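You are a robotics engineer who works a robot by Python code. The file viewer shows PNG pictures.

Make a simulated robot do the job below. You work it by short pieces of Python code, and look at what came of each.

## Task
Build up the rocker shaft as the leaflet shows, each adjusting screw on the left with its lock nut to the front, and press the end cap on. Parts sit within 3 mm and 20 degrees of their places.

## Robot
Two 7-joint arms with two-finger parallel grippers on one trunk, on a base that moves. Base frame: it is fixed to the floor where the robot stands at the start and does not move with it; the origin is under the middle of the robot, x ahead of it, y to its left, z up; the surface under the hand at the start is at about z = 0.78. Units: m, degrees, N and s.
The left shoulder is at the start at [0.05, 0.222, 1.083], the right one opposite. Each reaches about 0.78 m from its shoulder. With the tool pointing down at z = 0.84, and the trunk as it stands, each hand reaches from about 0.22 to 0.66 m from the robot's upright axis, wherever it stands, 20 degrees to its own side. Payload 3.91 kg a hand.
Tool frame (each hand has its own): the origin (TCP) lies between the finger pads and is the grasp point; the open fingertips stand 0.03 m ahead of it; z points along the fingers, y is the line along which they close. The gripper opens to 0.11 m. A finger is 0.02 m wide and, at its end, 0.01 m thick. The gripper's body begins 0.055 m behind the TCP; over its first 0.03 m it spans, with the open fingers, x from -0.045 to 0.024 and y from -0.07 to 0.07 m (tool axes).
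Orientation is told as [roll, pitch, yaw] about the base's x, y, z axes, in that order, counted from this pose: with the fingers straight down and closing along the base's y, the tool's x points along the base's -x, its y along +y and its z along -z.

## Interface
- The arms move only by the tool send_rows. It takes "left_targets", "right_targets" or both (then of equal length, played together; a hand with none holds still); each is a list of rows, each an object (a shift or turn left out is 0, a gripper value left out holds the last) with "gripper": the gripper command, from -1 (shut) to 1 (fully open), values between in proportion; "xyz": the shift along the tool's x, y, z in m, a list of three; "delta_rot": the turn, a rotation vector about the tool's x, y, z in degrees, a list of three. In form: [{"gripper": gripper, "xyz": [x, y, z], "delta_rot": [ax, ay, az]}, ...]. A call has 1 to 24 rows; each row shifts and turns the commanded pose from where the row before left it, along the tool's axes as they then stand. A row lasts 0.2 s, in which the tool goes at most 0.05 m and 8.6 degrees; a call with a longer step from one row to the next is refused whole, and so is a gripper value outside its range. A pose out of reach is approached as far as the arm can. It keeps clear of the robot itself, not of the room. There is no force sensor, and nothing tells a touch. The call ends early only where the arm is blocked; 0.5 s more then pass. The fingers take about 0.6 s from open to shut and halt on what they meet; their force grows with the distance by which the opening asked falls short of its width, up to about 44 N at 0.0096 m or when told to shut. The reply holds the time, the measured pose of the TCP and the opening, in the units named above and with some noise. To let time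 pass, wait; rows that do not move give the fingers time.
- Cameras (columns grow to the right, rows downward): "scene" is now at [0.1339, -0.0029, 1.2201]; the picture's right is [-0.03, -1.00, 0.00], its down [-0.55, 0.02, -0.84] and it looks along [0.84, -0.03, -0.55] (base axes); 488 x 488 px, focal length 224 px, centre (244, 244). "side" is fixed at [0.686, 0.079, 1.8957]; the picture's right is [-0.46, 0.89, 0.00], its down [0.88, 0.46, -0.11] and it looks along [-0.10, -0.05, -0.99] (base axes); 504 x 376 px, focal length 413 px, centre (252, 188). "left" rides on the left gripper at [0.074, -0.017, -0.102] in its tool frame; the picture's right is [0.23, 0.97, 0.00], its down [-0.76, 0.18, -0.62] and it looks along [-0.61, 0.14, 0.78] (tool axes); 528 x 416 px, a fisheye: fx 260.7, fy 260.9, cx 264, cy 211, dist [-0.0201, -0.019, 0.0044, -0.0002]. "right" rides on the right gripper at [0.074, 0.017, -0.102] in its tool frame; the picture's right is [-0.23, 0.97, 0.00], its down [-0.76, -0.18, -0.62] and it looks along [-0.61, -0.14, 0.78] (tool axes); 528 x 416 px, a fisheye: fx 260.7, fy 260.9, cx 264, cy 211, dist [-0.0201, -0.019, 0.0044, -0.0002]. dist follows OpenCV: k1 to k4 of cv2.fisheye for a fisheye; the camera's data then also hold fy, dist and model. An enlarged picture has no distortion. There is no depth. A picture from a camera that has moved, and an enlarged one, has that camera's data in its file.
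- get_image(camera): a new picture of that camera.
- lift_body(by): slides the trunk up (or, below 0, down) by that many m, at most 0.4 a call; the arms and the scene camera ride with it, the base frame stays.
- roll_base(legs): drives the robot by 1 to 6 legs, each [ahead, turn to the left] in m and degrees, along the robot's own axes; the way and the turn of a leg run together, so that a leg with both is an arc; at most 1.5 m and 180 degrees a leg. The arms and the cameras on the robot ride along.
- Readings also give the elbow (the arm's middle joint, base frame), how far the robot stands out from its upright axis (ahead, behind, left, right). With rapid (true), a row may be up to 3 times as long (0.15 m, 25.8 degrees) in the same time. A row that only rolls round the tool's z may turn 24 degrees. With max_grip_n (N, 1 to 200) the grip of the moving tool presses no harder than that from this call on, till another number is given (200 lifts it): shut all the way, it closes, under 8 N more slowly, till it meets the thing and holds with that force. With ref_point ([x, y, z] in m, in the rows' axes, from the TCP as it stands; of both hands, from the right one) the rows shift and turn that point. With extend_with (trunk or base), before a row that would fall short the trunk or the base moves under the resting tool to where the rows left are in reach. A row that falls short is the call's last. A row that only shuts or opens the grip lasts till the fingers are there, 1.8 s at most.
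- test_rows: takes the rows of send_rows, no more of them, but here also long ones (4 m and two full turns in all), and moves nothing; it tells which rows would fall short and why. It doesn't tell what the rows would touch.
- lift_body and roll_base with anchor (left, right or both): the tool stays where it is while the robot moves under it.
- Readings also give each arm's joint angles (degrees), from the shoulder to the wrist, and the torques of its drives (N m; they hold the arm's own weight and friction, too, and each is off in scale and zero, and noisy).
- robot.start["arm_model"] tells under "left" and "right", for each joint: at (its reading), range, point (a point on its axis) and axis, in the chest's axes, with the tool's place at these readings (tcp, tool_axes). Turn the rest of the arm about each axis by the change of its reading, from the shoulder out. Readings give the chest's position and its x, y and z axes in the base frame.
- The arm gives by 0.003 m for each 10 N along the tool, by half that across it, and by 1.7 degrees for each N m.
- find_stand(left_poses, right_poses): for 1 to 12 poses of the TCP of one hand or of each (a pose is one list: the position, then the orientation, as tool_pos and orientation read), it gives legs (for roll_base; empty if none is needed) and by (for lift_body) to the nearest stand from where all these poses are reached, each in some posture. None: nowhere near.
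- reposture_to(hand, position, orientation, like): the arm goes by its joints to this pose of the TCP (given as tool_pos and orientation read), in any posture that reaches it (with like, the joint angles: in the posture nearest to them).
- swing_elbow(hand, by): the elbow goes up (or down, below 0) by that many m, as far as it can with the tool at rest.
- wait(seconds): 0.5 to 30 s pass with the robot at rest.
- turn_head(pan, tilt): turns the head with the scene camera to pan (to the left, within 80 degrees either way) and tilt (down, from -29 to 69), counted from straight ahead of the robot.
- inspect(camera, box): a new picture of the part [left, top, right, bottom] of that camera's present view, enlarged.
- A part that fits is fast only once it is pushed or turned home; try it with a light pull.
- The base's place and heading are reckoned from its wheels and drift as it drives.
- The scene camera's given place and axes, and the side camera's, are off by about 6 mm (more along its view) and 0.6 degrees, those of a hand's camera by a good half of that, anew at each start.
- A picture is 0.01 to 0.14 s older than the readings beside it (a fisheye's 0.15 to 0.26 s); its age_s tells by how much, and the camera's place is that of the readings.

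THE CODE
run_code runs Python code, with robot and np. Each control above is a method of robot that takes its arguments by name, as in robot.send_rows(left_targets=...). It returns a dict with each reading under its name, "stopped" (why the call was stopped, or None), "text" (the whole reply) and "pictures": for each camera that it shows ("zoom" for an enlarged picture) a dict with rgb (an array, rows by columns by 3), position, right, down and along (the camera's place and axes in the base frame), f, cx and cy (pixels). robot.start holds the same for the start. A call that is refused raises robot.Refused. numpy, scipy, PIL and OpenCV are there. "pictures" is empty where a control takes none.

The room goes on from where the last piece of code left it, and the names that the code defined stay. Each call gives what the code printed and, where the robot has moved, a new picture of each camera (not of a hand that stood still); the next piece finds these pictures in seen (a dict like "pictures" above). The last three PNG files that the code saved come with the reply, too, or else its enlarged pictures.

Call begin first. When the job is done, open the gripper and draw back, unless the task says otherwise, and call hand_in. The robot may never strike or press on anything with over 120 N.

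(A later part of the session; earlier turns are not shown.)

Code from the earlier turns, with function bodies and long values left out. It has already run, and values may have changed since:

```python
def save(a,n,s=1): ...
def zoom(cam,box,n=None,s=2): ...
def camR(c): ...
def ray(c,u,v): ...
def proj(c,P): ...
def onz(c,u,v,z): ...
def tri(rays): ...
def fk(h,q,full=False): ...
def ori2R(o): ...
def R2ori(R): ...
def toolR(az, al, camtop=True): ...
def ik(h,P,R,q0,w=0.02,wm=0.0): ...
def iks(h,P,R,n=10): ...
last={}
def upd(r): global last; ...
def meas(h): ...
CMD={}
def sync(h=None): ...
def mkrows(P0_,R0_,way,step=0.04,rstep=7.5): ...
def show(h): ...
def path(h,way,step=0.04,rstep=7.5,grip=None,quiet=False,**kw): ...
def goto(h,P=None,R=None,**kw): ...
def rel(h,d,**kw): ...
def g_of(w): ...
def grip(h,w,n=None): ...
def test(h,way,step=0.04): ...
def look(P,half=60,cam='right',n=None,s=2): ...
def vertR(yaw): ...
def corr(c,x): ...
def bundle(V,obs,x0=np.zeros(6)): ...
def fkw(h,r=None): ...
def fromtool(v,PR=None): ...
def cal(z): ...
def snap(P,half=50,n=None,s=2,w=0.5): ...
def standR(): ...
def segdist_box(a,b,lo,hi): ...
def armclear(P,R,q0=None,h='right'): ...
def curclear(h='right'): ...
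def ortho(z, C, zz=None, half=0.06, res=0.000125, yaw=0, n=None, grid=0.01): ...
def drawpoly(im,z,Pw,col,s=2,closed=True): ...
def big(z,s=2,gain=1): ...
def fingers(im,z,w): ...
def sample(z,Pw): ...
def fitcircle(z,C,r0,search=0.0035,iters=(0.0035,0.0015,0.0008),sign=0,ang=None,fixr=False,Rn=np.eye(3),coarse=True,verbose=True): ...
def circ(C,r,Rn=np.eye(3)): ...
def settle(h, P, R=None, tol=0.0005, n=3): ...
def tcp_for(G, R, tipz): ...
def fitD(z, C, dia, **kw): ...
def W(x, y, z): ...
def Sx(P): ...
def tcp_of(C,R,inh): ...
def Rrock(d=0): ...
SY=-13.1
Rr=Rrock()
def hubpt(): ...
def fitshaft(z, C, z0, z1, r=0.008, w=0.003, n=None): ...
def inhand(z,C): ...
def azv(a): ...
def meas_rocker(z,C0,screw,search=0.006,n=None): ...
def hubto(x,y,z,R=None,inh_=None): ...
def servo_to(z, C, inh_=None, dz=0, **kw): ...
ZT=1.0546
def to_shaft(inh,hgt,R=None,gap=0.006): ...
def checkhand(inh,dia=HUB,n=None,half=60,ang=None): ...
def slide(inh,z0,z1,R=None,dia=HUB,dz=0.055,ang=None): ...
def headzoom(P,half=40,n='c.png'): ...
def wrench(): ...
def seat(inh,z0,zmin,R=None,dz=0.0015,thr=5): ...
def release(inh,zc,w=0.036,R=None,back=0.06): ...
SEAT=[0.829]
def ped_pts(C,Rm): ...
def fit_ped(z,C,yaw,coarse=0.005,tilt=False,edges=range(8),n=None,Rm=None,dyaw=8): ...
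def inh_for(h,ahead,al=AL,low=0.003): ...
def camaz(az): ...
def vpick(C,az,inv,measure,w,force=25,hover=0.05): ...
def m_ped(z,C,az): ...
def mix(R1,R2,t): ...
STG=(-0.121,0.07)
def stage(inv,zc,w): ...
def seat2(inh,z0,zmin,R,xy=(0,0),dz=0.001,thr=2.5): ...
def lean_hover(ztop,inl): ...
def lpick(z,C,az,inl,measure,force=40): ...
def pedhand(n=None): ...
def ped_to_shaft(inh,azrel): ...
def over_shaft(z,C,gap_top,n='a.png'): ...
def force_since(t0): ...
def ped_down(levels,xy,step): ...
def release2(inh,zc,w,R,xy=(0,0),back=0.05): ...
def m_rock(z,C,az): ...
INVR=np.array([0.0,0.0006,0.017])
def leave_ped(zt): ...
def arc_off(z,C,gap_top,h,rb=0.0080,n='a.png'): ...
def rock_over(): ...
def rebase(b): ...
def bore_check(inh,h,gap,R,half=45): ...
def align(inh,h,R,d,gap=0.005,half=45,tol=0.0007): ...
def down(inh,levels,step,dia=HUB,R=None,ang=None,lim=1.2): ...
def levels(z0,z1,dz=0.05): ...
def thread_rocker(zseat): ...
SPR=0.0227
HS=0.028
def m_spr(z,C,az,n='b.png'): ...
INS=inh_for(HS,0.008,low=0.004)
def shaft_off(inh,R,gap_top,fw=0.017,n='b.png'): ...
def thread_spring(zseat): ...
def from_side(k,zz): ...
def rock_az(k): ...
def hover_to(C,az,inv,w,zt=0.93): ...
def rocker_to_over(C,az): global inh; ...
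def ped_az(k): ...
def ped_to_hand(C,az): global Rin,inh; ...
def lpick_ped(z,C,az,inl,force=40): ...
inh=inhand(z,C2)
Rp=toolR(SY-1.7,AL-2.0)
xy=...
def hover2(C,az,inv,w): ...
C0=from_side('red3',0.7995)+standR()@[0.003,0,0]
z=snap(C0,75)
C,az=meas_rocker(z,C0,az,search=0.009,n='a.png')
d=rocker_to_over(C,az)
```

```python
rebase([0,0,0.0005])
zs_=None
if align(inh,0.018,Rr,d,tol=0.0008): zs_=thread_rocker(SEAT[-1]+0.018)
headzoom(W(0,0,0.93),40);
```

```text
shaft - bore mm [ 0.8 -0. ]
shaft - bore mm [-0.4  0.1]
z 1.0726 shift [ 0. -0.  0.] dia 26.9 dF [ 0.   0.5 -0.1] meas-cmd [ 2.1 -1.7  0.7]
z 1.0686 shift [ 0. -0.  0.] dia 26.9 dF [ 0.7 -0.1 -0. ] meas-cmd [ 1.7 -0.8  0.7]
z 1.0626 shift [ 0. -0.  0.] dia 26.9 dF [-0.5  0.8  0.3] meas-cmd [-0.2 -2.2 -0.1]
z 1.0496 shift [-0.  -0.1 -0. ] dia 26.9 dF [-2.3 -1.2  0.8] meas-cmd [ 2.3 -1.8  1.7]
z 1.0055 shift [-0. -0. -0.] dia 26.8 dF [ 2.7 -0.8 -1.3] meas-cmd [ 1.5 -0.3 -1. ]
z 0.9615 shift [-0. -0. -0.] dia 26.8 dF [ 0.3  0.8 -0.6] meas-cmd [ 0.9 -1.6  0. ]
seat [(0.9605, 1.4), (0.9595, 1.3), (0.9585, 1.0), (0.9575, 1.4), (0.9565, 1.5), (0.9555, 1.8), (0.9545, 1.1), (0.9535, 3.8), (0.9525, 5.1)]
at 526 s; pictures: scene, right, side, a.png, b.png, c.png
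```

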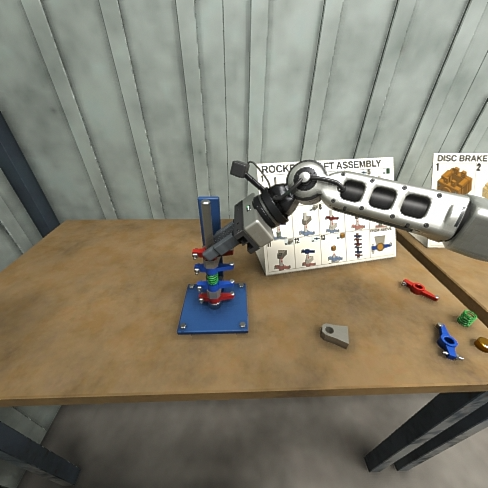

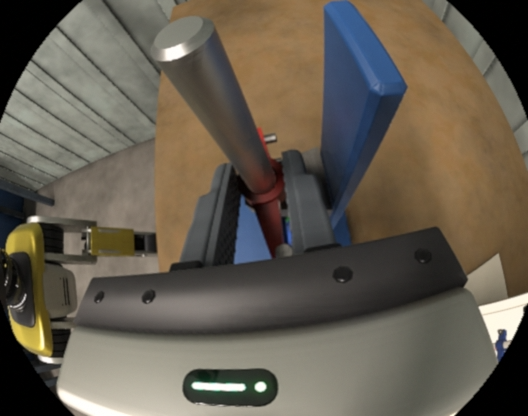

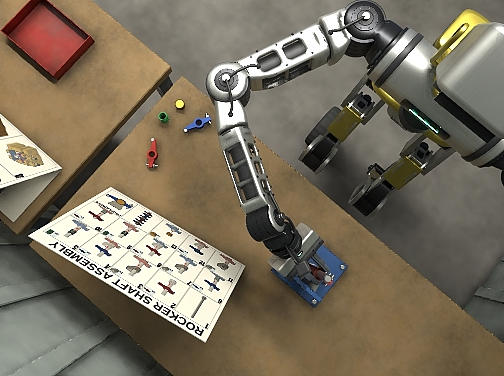

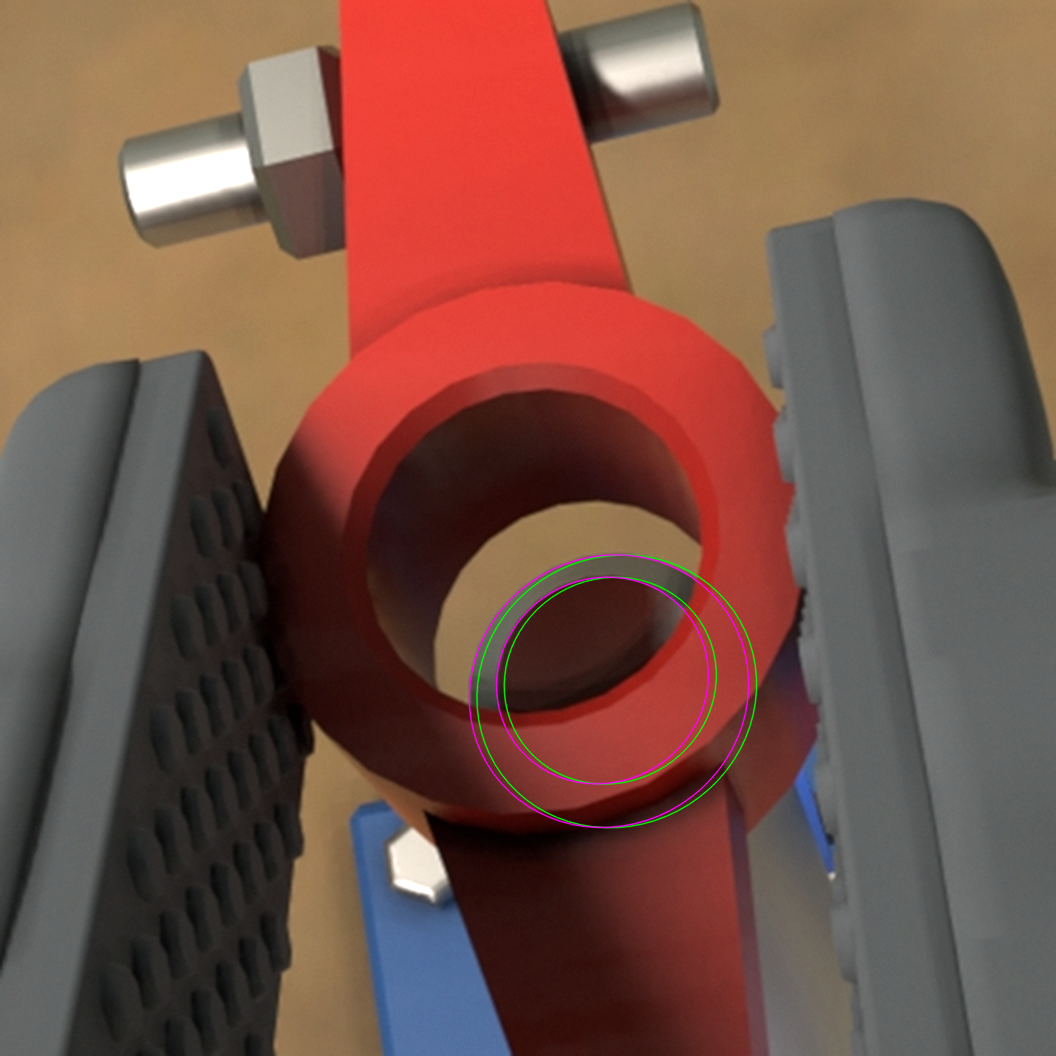

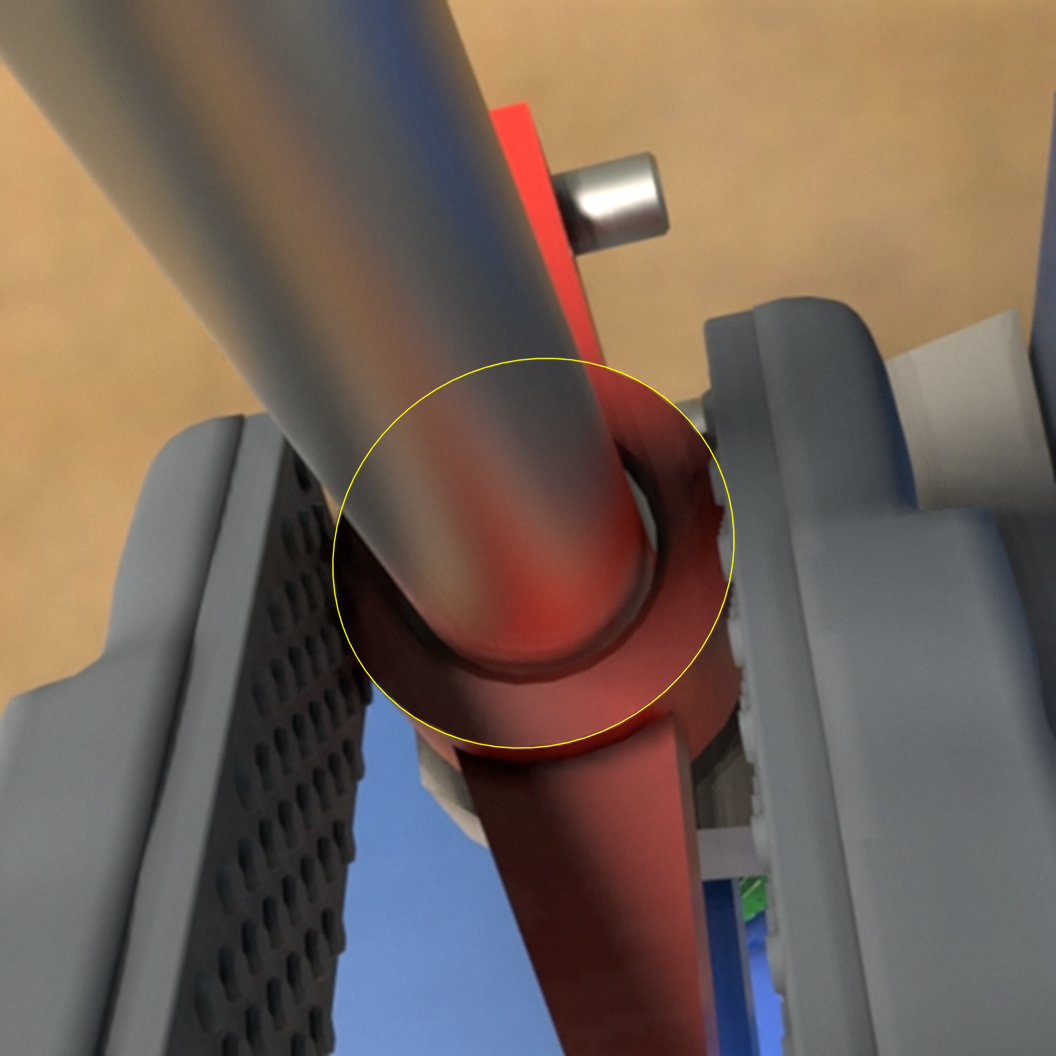

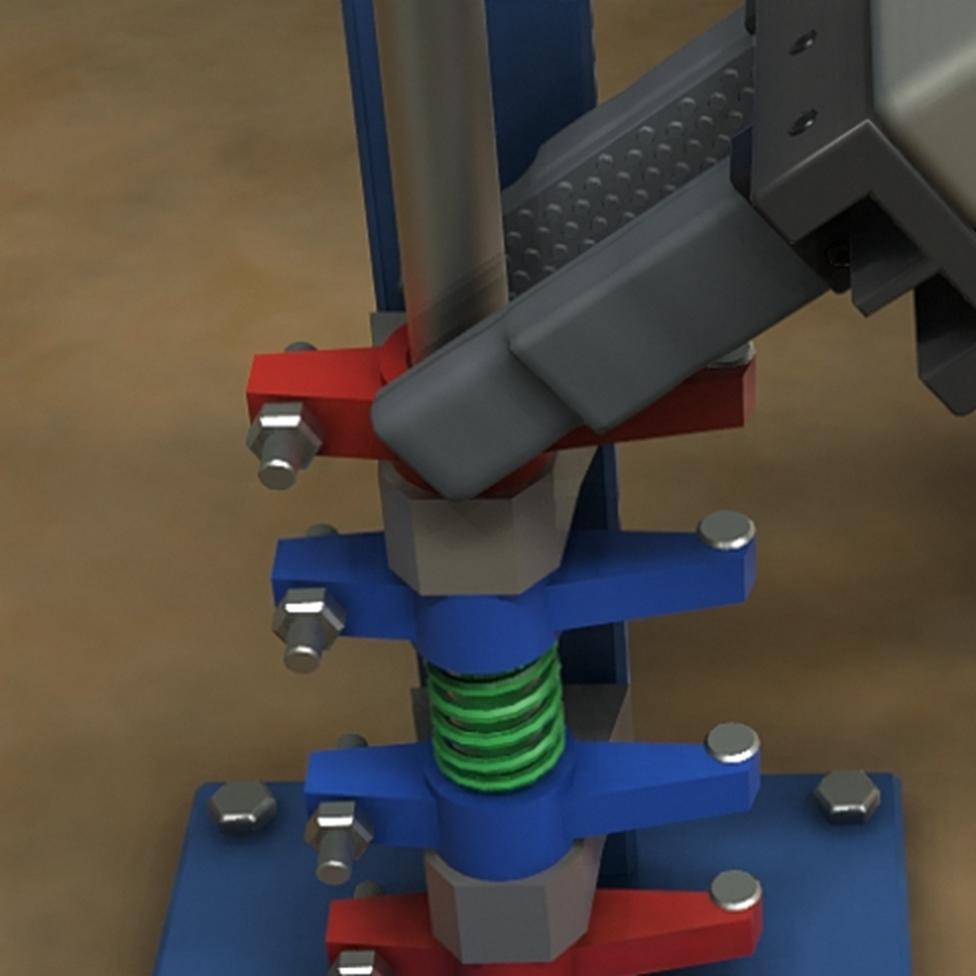

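```python
release2(inh,0.955,0.036,Rr,back=0.06);SEAT.append(0.9565)
z=snap(W(0,0,0.9565),70);C,a=meas_rocker(z,W(0,0,0.9565),SY+90,n='c.png')
INVS=np.array([0,0.0006,0.011])
C0=from_side('sprA',0.8095)+standR()@[0.008,0.002,0];az=SY+5
hover_to(C0,az,INVS,0.05,zt=1.0)
z=snap(C0,60);C,az=m_spr(z,C0,az,n='a.png')
```

```text
opening 0.0361
right P [0.6788 0.1802 0.9975] err mm [ 1.7 -4.1  0. ] rot [-0.1 -0.2 -0.1] open 0.0361 q [88.8, 36.9, -81.3, 91.3, -57.2, 57.0, -44.3] chest z 1.0768
circle [0.6962 0.2539 0.9565] dia mm 26.49 mad 0.07
hub [ 0.0019 -0.0017  0.954 ] screw dir (stand) 90.1 pad dist 41.5 dia 8.5 in hand mm [13.6 -0.5 88. ]
every row is in reach
right P [ 0.5237 -0.282   0.8909] err mm [ 4.1 -4.1  0.4] rot [ 0.2 -0.1 -0.1] open 0.0501 q [97.7, 73.8, -100.1, 78.3, -87.2, 87.7, -1.3] chest z 1.0812
spring [-0.0499 -0.5623  0.8045] dias 22.1 16.3 centres differ 0.3 in hand [-5.4 -2.5 86.4]
at 536 s; pictures: scene, right, side, c.png, a.png
```

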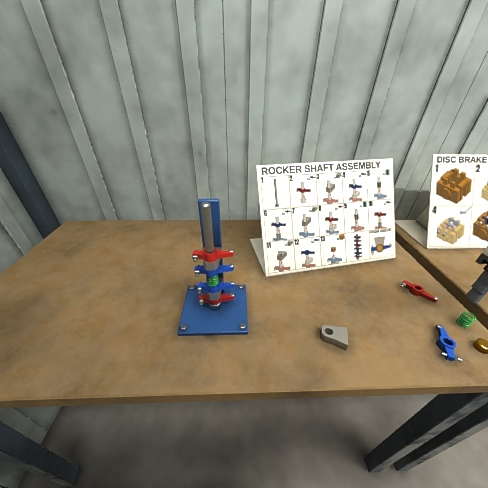

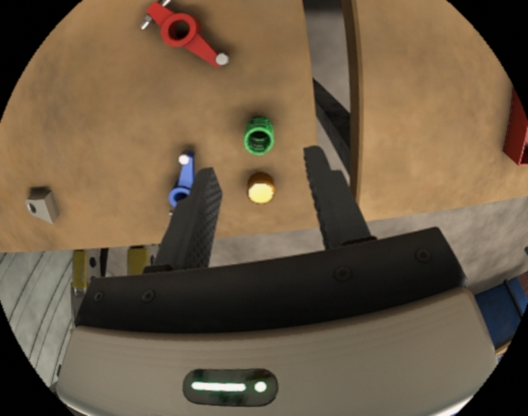

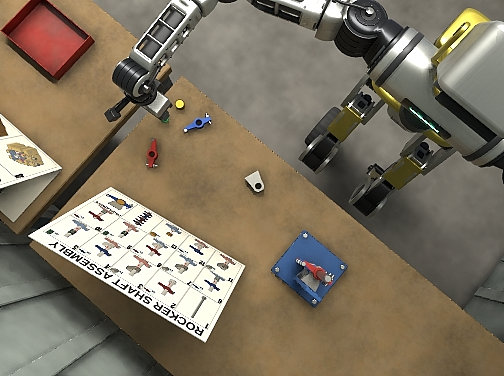

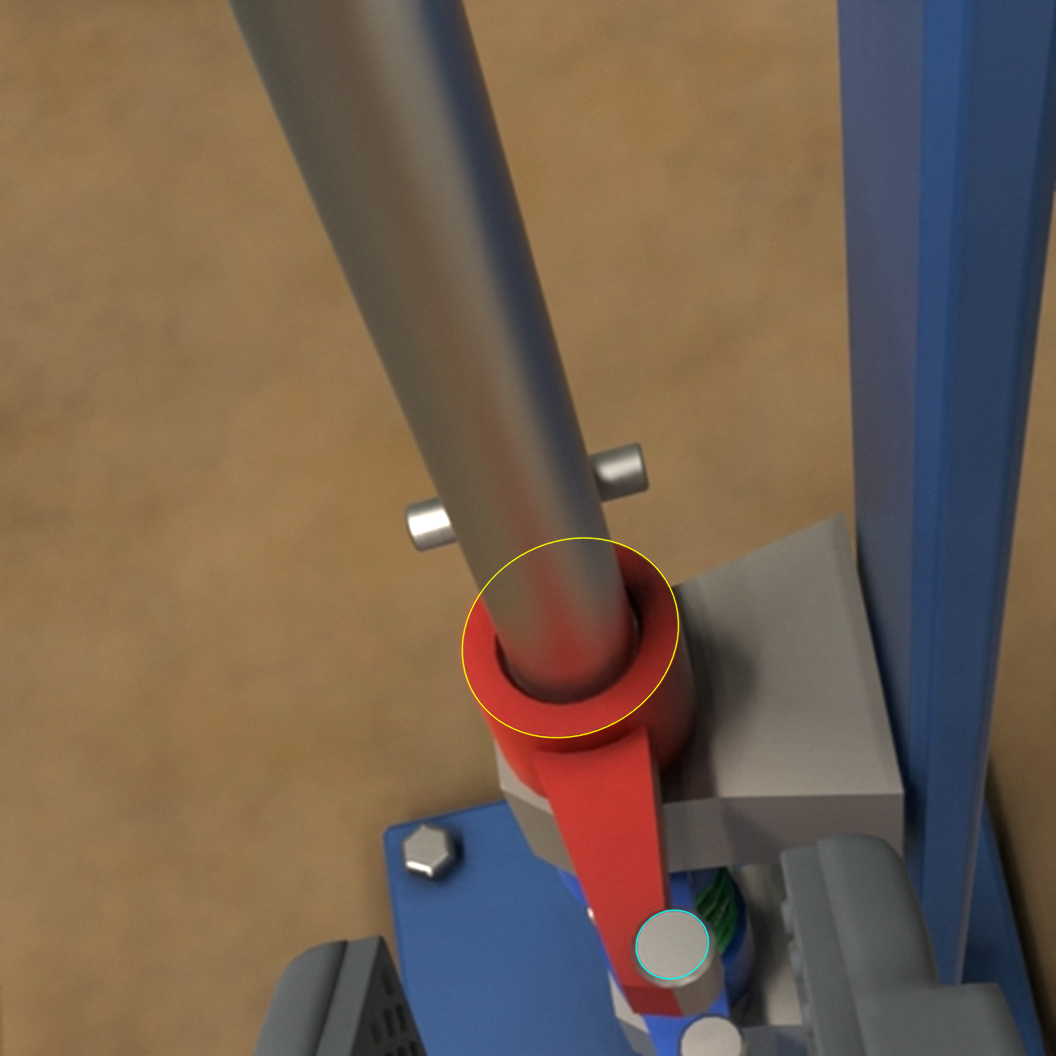

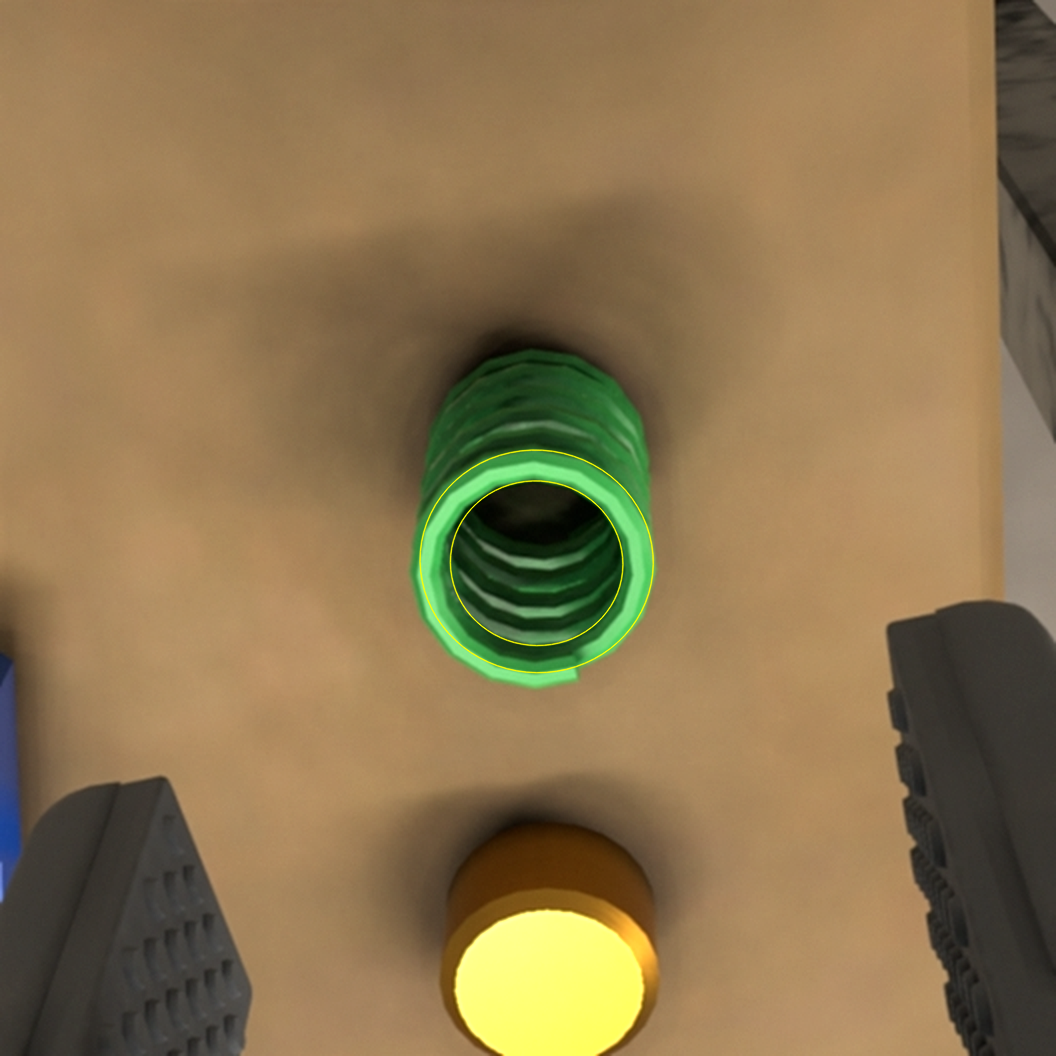

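```python
def m_spr_fixed(z,C,az,n='b.png'):
    C,_=fitcircle(z,C,SPR/2,search=0.005,verbose=False,fixr=True)
    print('spring',Sx(C),'in hand',np.round(inhand(z,C)*1000,1))
    im=big(z,2,1.3);drawpoly(im,z,circ(C,SPR/2),(255,255,0));save(im,n)
    return C,az
C,az=m_spr_fixed(z,C0,az)
rebase((meas('right')[0]-CMD['right'][0])*0.8)
inv,az,zc=vpick(C,az,INVS,m_spr_fixed,0.042,force=20)
stage(inv,zc,0.046)
lean_hover(0.8095,INS)
z=snap(W(*STG,0.8095),60);C,az=m_spr(z,W(*STG,0.8095),SY+90,n='c.png')
```

```text
spring [-0.048  -0.5624  0.8095] in hand [-3.6 -2.3 81.4]
right P [ 0.5202 -0.2765  0.87  ] err mm [-0.4  2.  -0.5] rot [ 0.2 -0.1 -0.1] open 0.0418 q [95.2, 74.5, -100.7, 79.8, -87.4, 84.6, -0.4] chest z 1.0812
spring [-0.0496 -0.5613  0.8095] in hand [-0.7  1.4 60.5]
spring [-0.0491 -0.5618  0.8095] in hand [ 0.6  1.  33.7]
right P [ 0.518  -0.2782  0.8203] err mm [-2.5  1.2 -0. ] rot [ 0.2 -0.1 -0.1] open 0.0418 q [88.8, 73.5, -102.3, 78.3, -87.3, 76.7, -1.0] chest z 1.0812
opening 0.0221
spring [-0.0461 -0.5622  0.8095] in hand [ 4.6  0.6 10.8]
spring [-0.0498 -0.5624  0.8399] in hand [-0.6  0.1 10.5]
slip mm [-5.2 -0.5 -0.3] picked at z 0.8094960439224095
right P [0.5899 0.3564 0.8281] err mm [-3.   2.4  2.1] rot [ 0.2 -0.5 -0.2] open 0.0221 q [86.5, -10.2, -99.8, 80.3, -92.2, 80.2, 0.7] chest z 1.0871
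seat [(0.8115, 0.4), (0.8105, 0.3), (0.8095, 0.9), (0.8085, 3.5)]
opening 0.0459
right P [0.586  0.3383 0.8439] err mm [-2.7  0.1  2.1] rot [ 0.1 -0.3  0. ] open 0.0459 q [67.2, 22.7, -89.8, 106.8, -104.8, 36.1, -10.2] chest z 1.0871
spring [-0.123   0.0732  0.8114] dias 22.5 17.5 centres differ 0.6 in hand [-13.5   1.1  35. ]
at 559 s; pictures: scene, right, side, a.png, b.png, c.png
```

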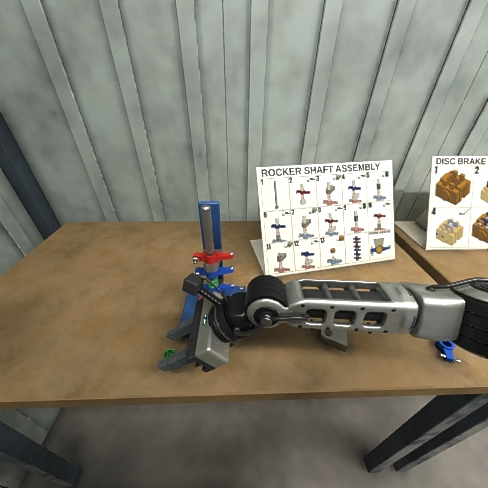

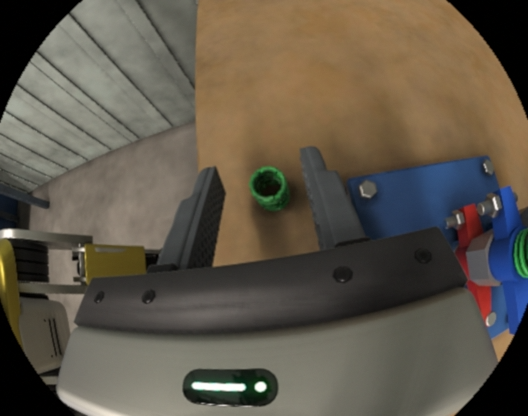

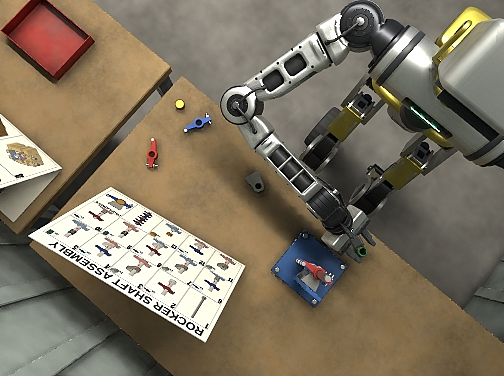

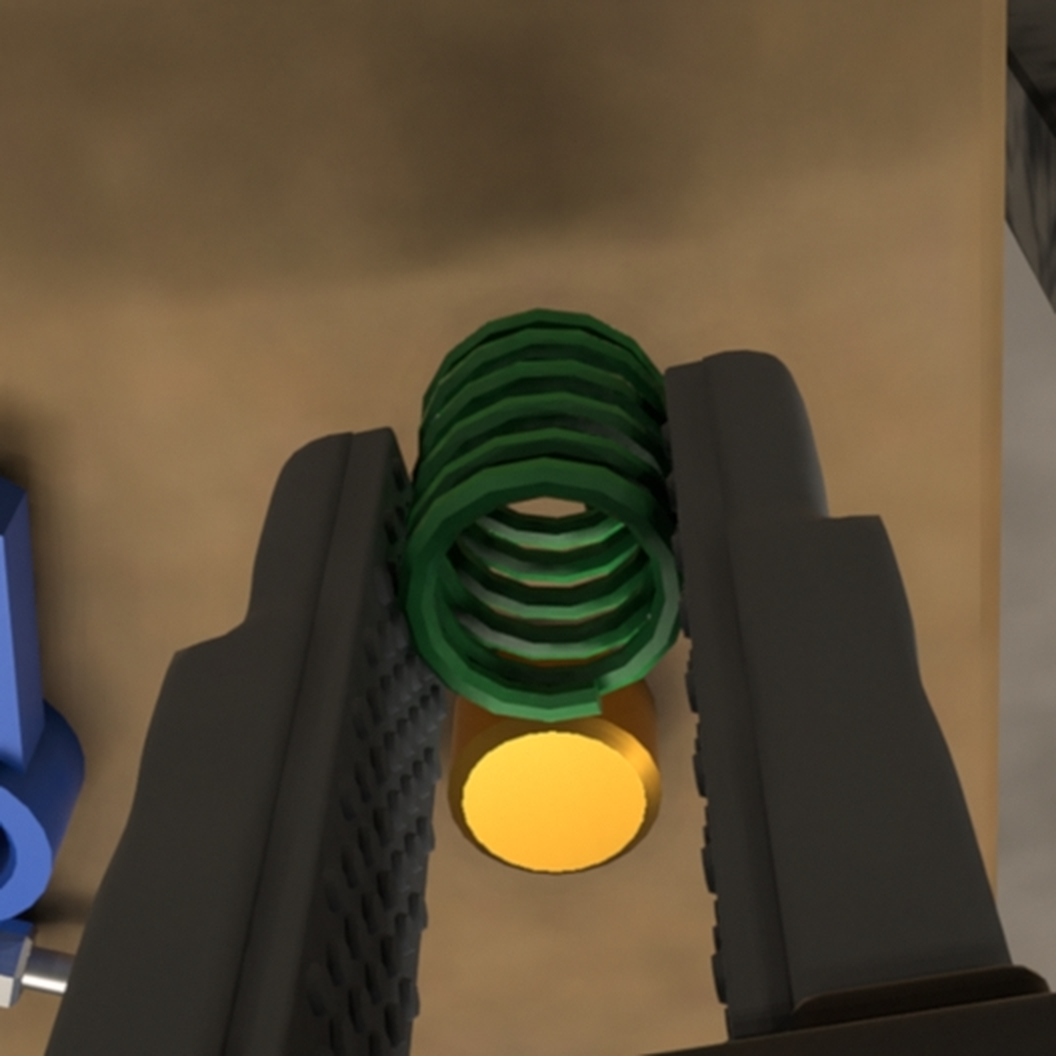

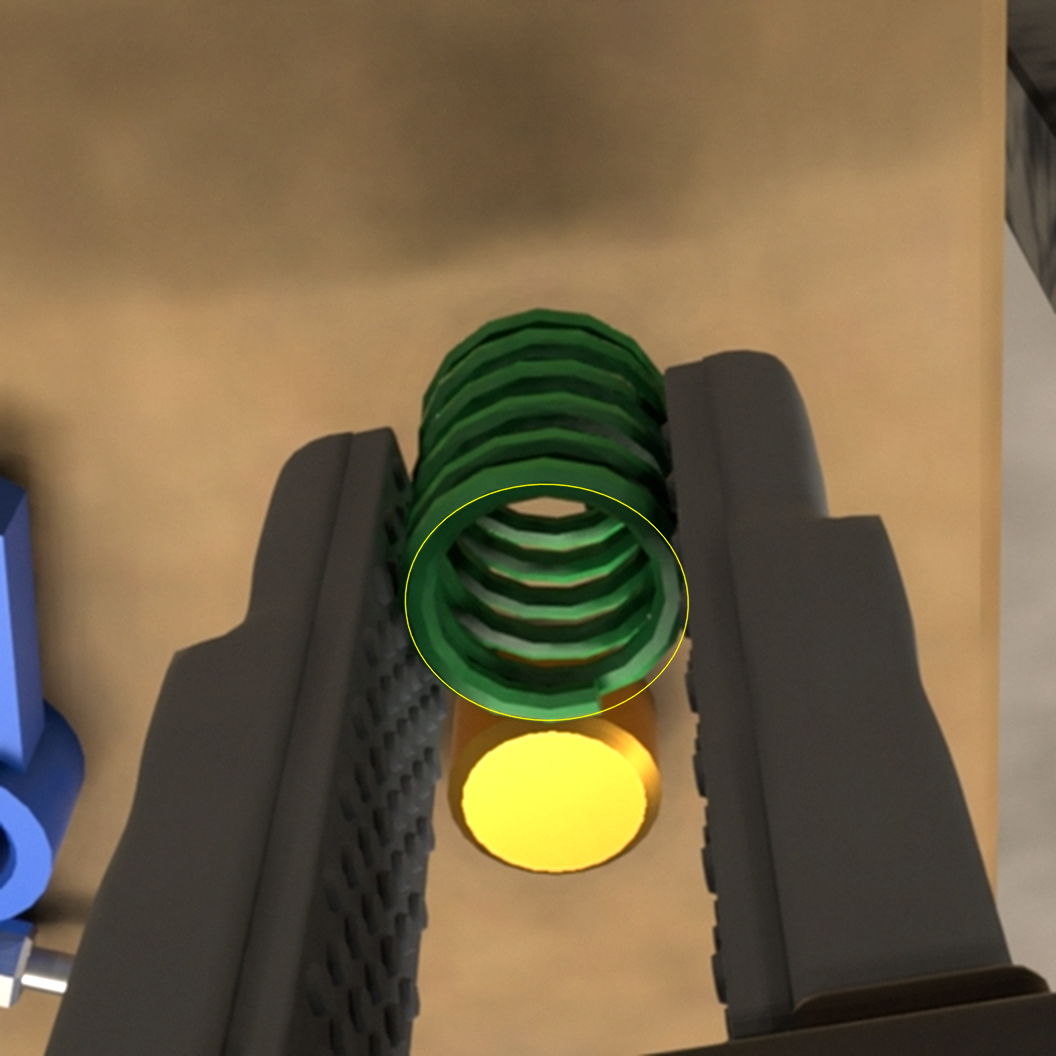

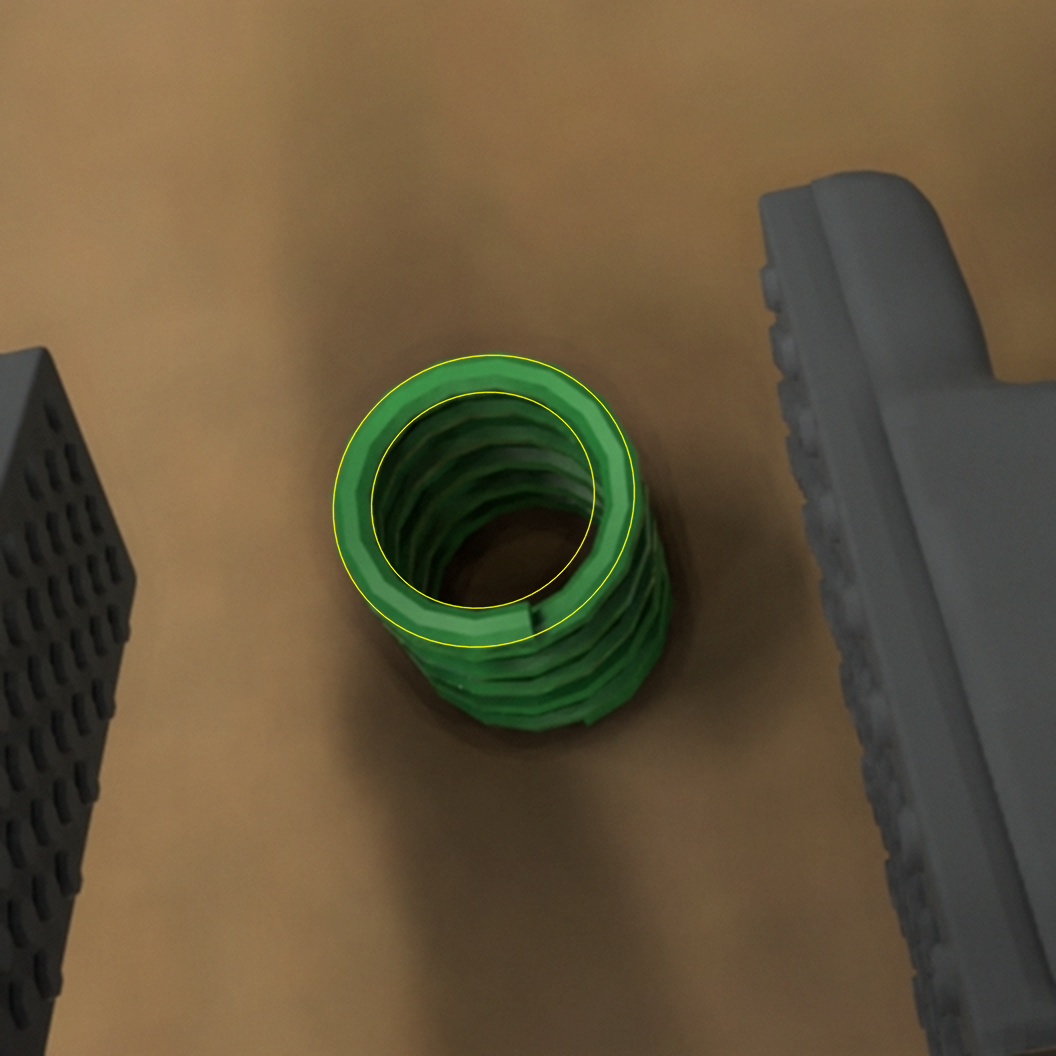

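```python
print(last['right_elbow'])
z,C,az,inh=lpick(z,C,az,INS,m_spr,force=25)
print(inh)
to_shaft(inh,HS,gap=0.006)
o1,o2=shaft_off(inh,Rr,HS+0.006,n='a.png')
rebase(-standR()@np.r_[(o1[:2]+o2[:2])/2,o1[2]*0.5])
path('right',[hubto(0,0,ZT+HS+0.005,Rr,inh)])
headzoom(W(0,0,1.06),30);
```

```text
[0.4384, -0.0745, 0.9788]
spring [-0.1228  0.0746  0.811 ] dias 22.2 17.2 centres differ 0.5 in hand [ 3.7  1.6 16. ]
opening 0.022
spring [-0.1217  0.073   0.8105] dias 22.2 17.1 centres differ 0.6 in hand [ 7.4  0.2 13.3]
spring [-0.1207  0.0722  0.8515] dias 22.8 17.3 centres differ 0.4 in hand [ 8.2  1.  11.6]
slip mm [ 0.9  0.8 -1.7]
[0.0082 0.001  0.0116]
right P [0.6889 0.248  1.1086] err mm [-1.7  3.9  0.3] rot [-0.  -0.2 -0. ] open 0.0218 q [91.4, 22.0, -65.6, 82.9, -67.1, 68.7, -29.1] chest z 1.0911
right P [0.6882 0.2472 1.0892] err mm [-2.4  3.1 -0.1] rot [ 0.  -0.3 -0.1] open 0.0218 q [90.0, 22.6, -66.1, 84.3, -67.9, 67.5, -29.1] chest z 1.0834
circle [0.6949 0.2567 1.0554] dia mm 11.90 mad 0.02
shaft - bore mm (stand) by size [ 3.1 -2.2 -1.3] at set height [ 3.2 -2.5  0. ] meas-cmd [-2.9  1.5  0.8]
right P [0.6919 0.2425 1.0875] err mm [ 1.3 -1.6 -0.8] rot [ 0.  -0.3 -0.2] open 0.0218 q [89.6, 23.0, -65.9, 83.8, -67.8, 68.0, -30.1] chest z 1.0834
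at 572 s; pictures: scene, right, side, b.png, a.png, c.png
```

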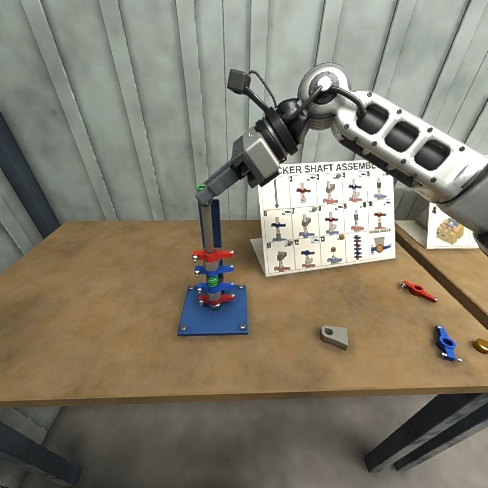

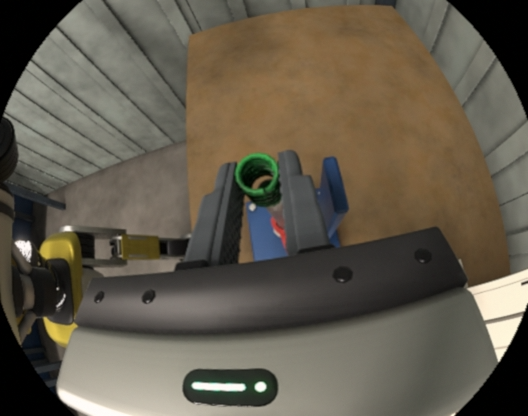

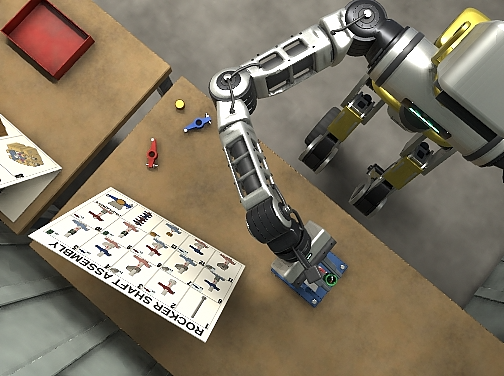

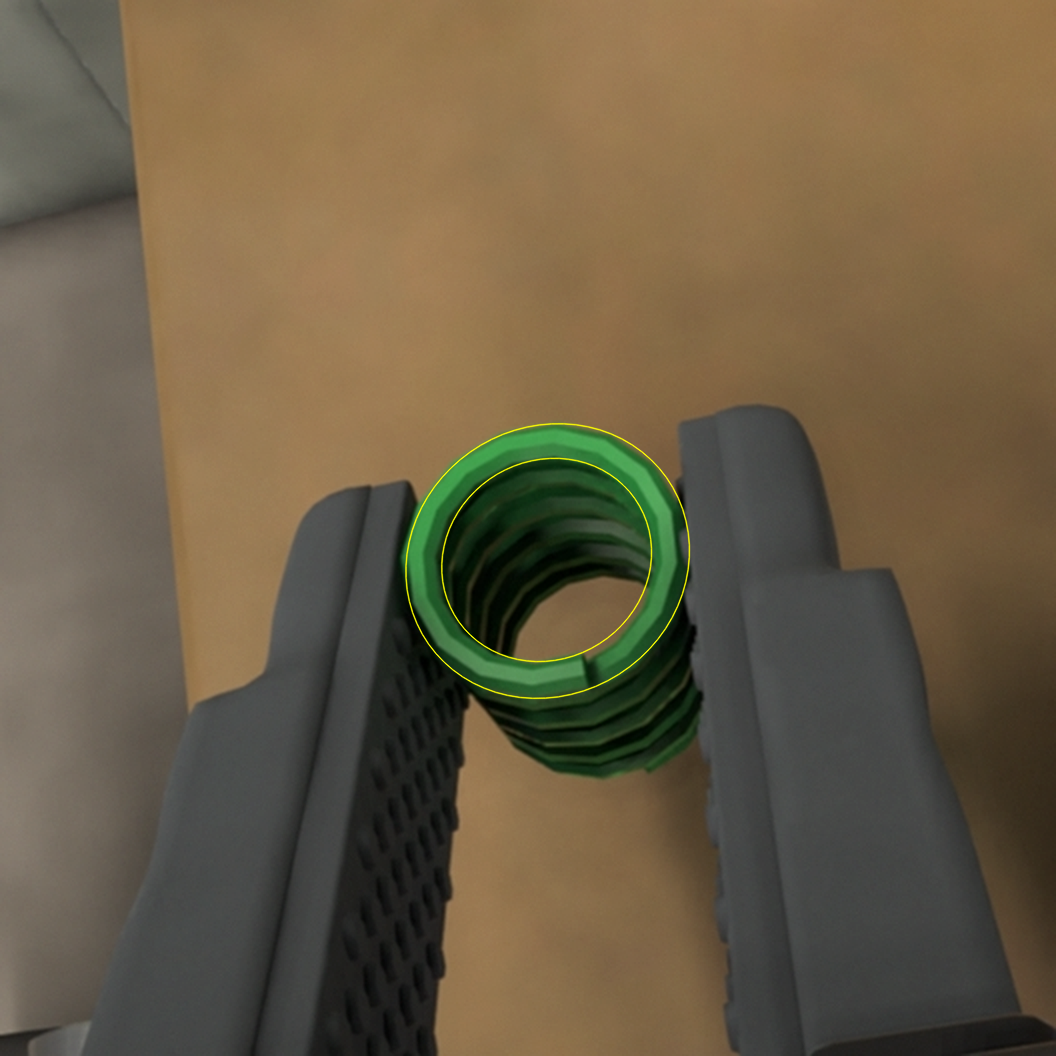

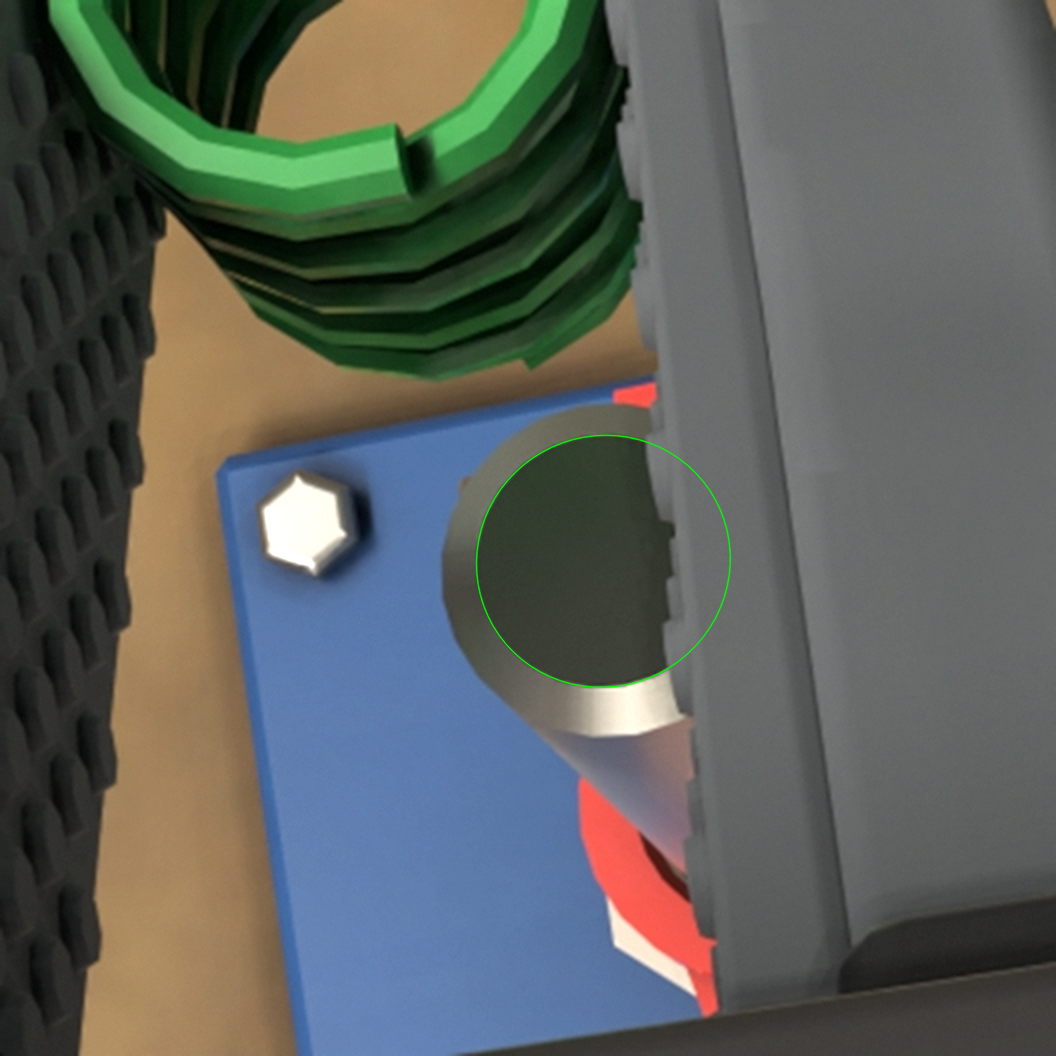

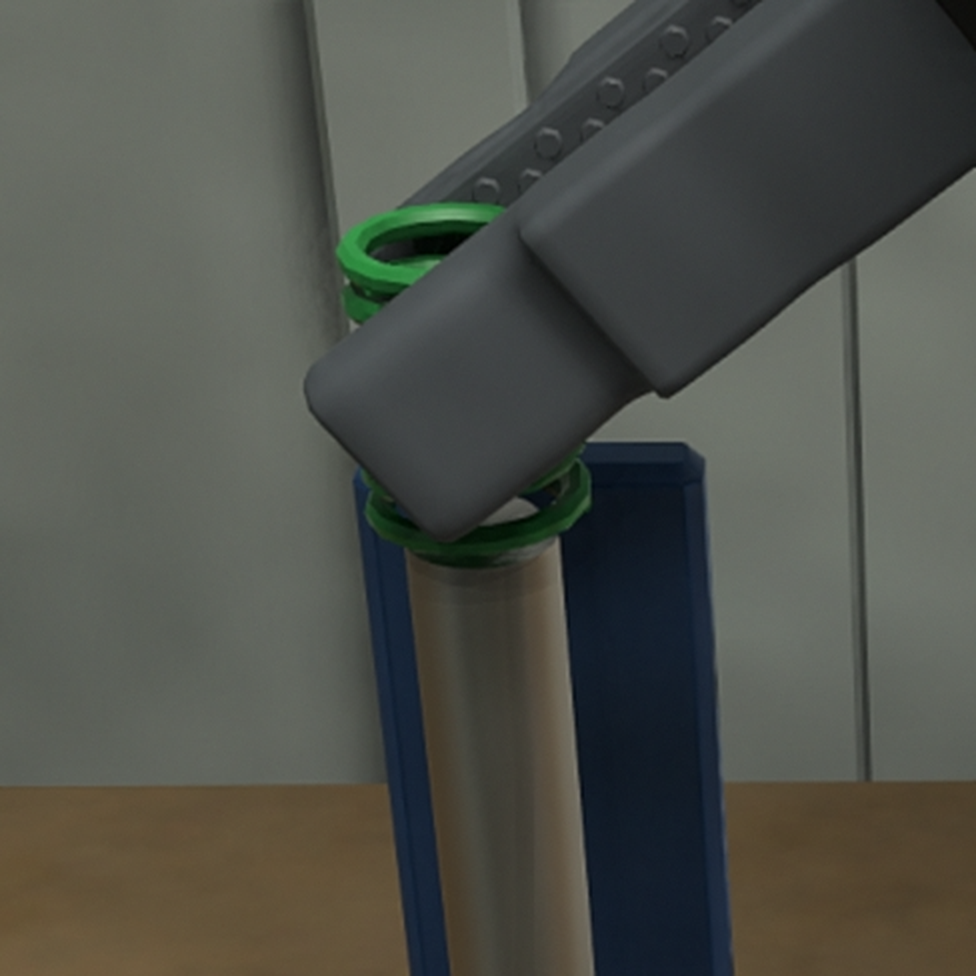

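```python
inh=np.array([0.0078,0.0005,0.0127])
path('right',[hubto(0,0,ZT+HS+0.006,Rr,inh)])
o1,o2=shaft_off(inh,Rr,HS+0.006,n='a.png')
zs_=None
if np.linalg.norm(o2[:2])<0.0018:
    rebase(-standR()@np.r_[(o1[:2]+o2[:2])/2*0.8,o1[2]*0.5])
    path('right',[hubto(0,0,ZT+HS+0.004,Rr,inh)])
    zs_=thread_spring(SEAT[-1]+HS)
headzoom(W(0,0,0.96),40);
```

```text
right P [0.6904 0.2424 1.0886] err mm [-0.5 -1.  -1.7] rot [ 0.  -0.3 -0.1] open 0.0218 q [89.8, 22.8, -65.8, 83.4, -67.6, 68.2, -30.2] chest z 1.0834
circle [0.6946 0.2567 1.0526] dia mm 12.12 mad 0.02
shaft - bore mm (stand) by size [0.1 1.5 1.5] at set height [-0.1  1.9  0. ] meas-cmd [ 0.1 -2.9 -2. ]
at 574 s; pictures: scene, right, side, a.png, c.png
```

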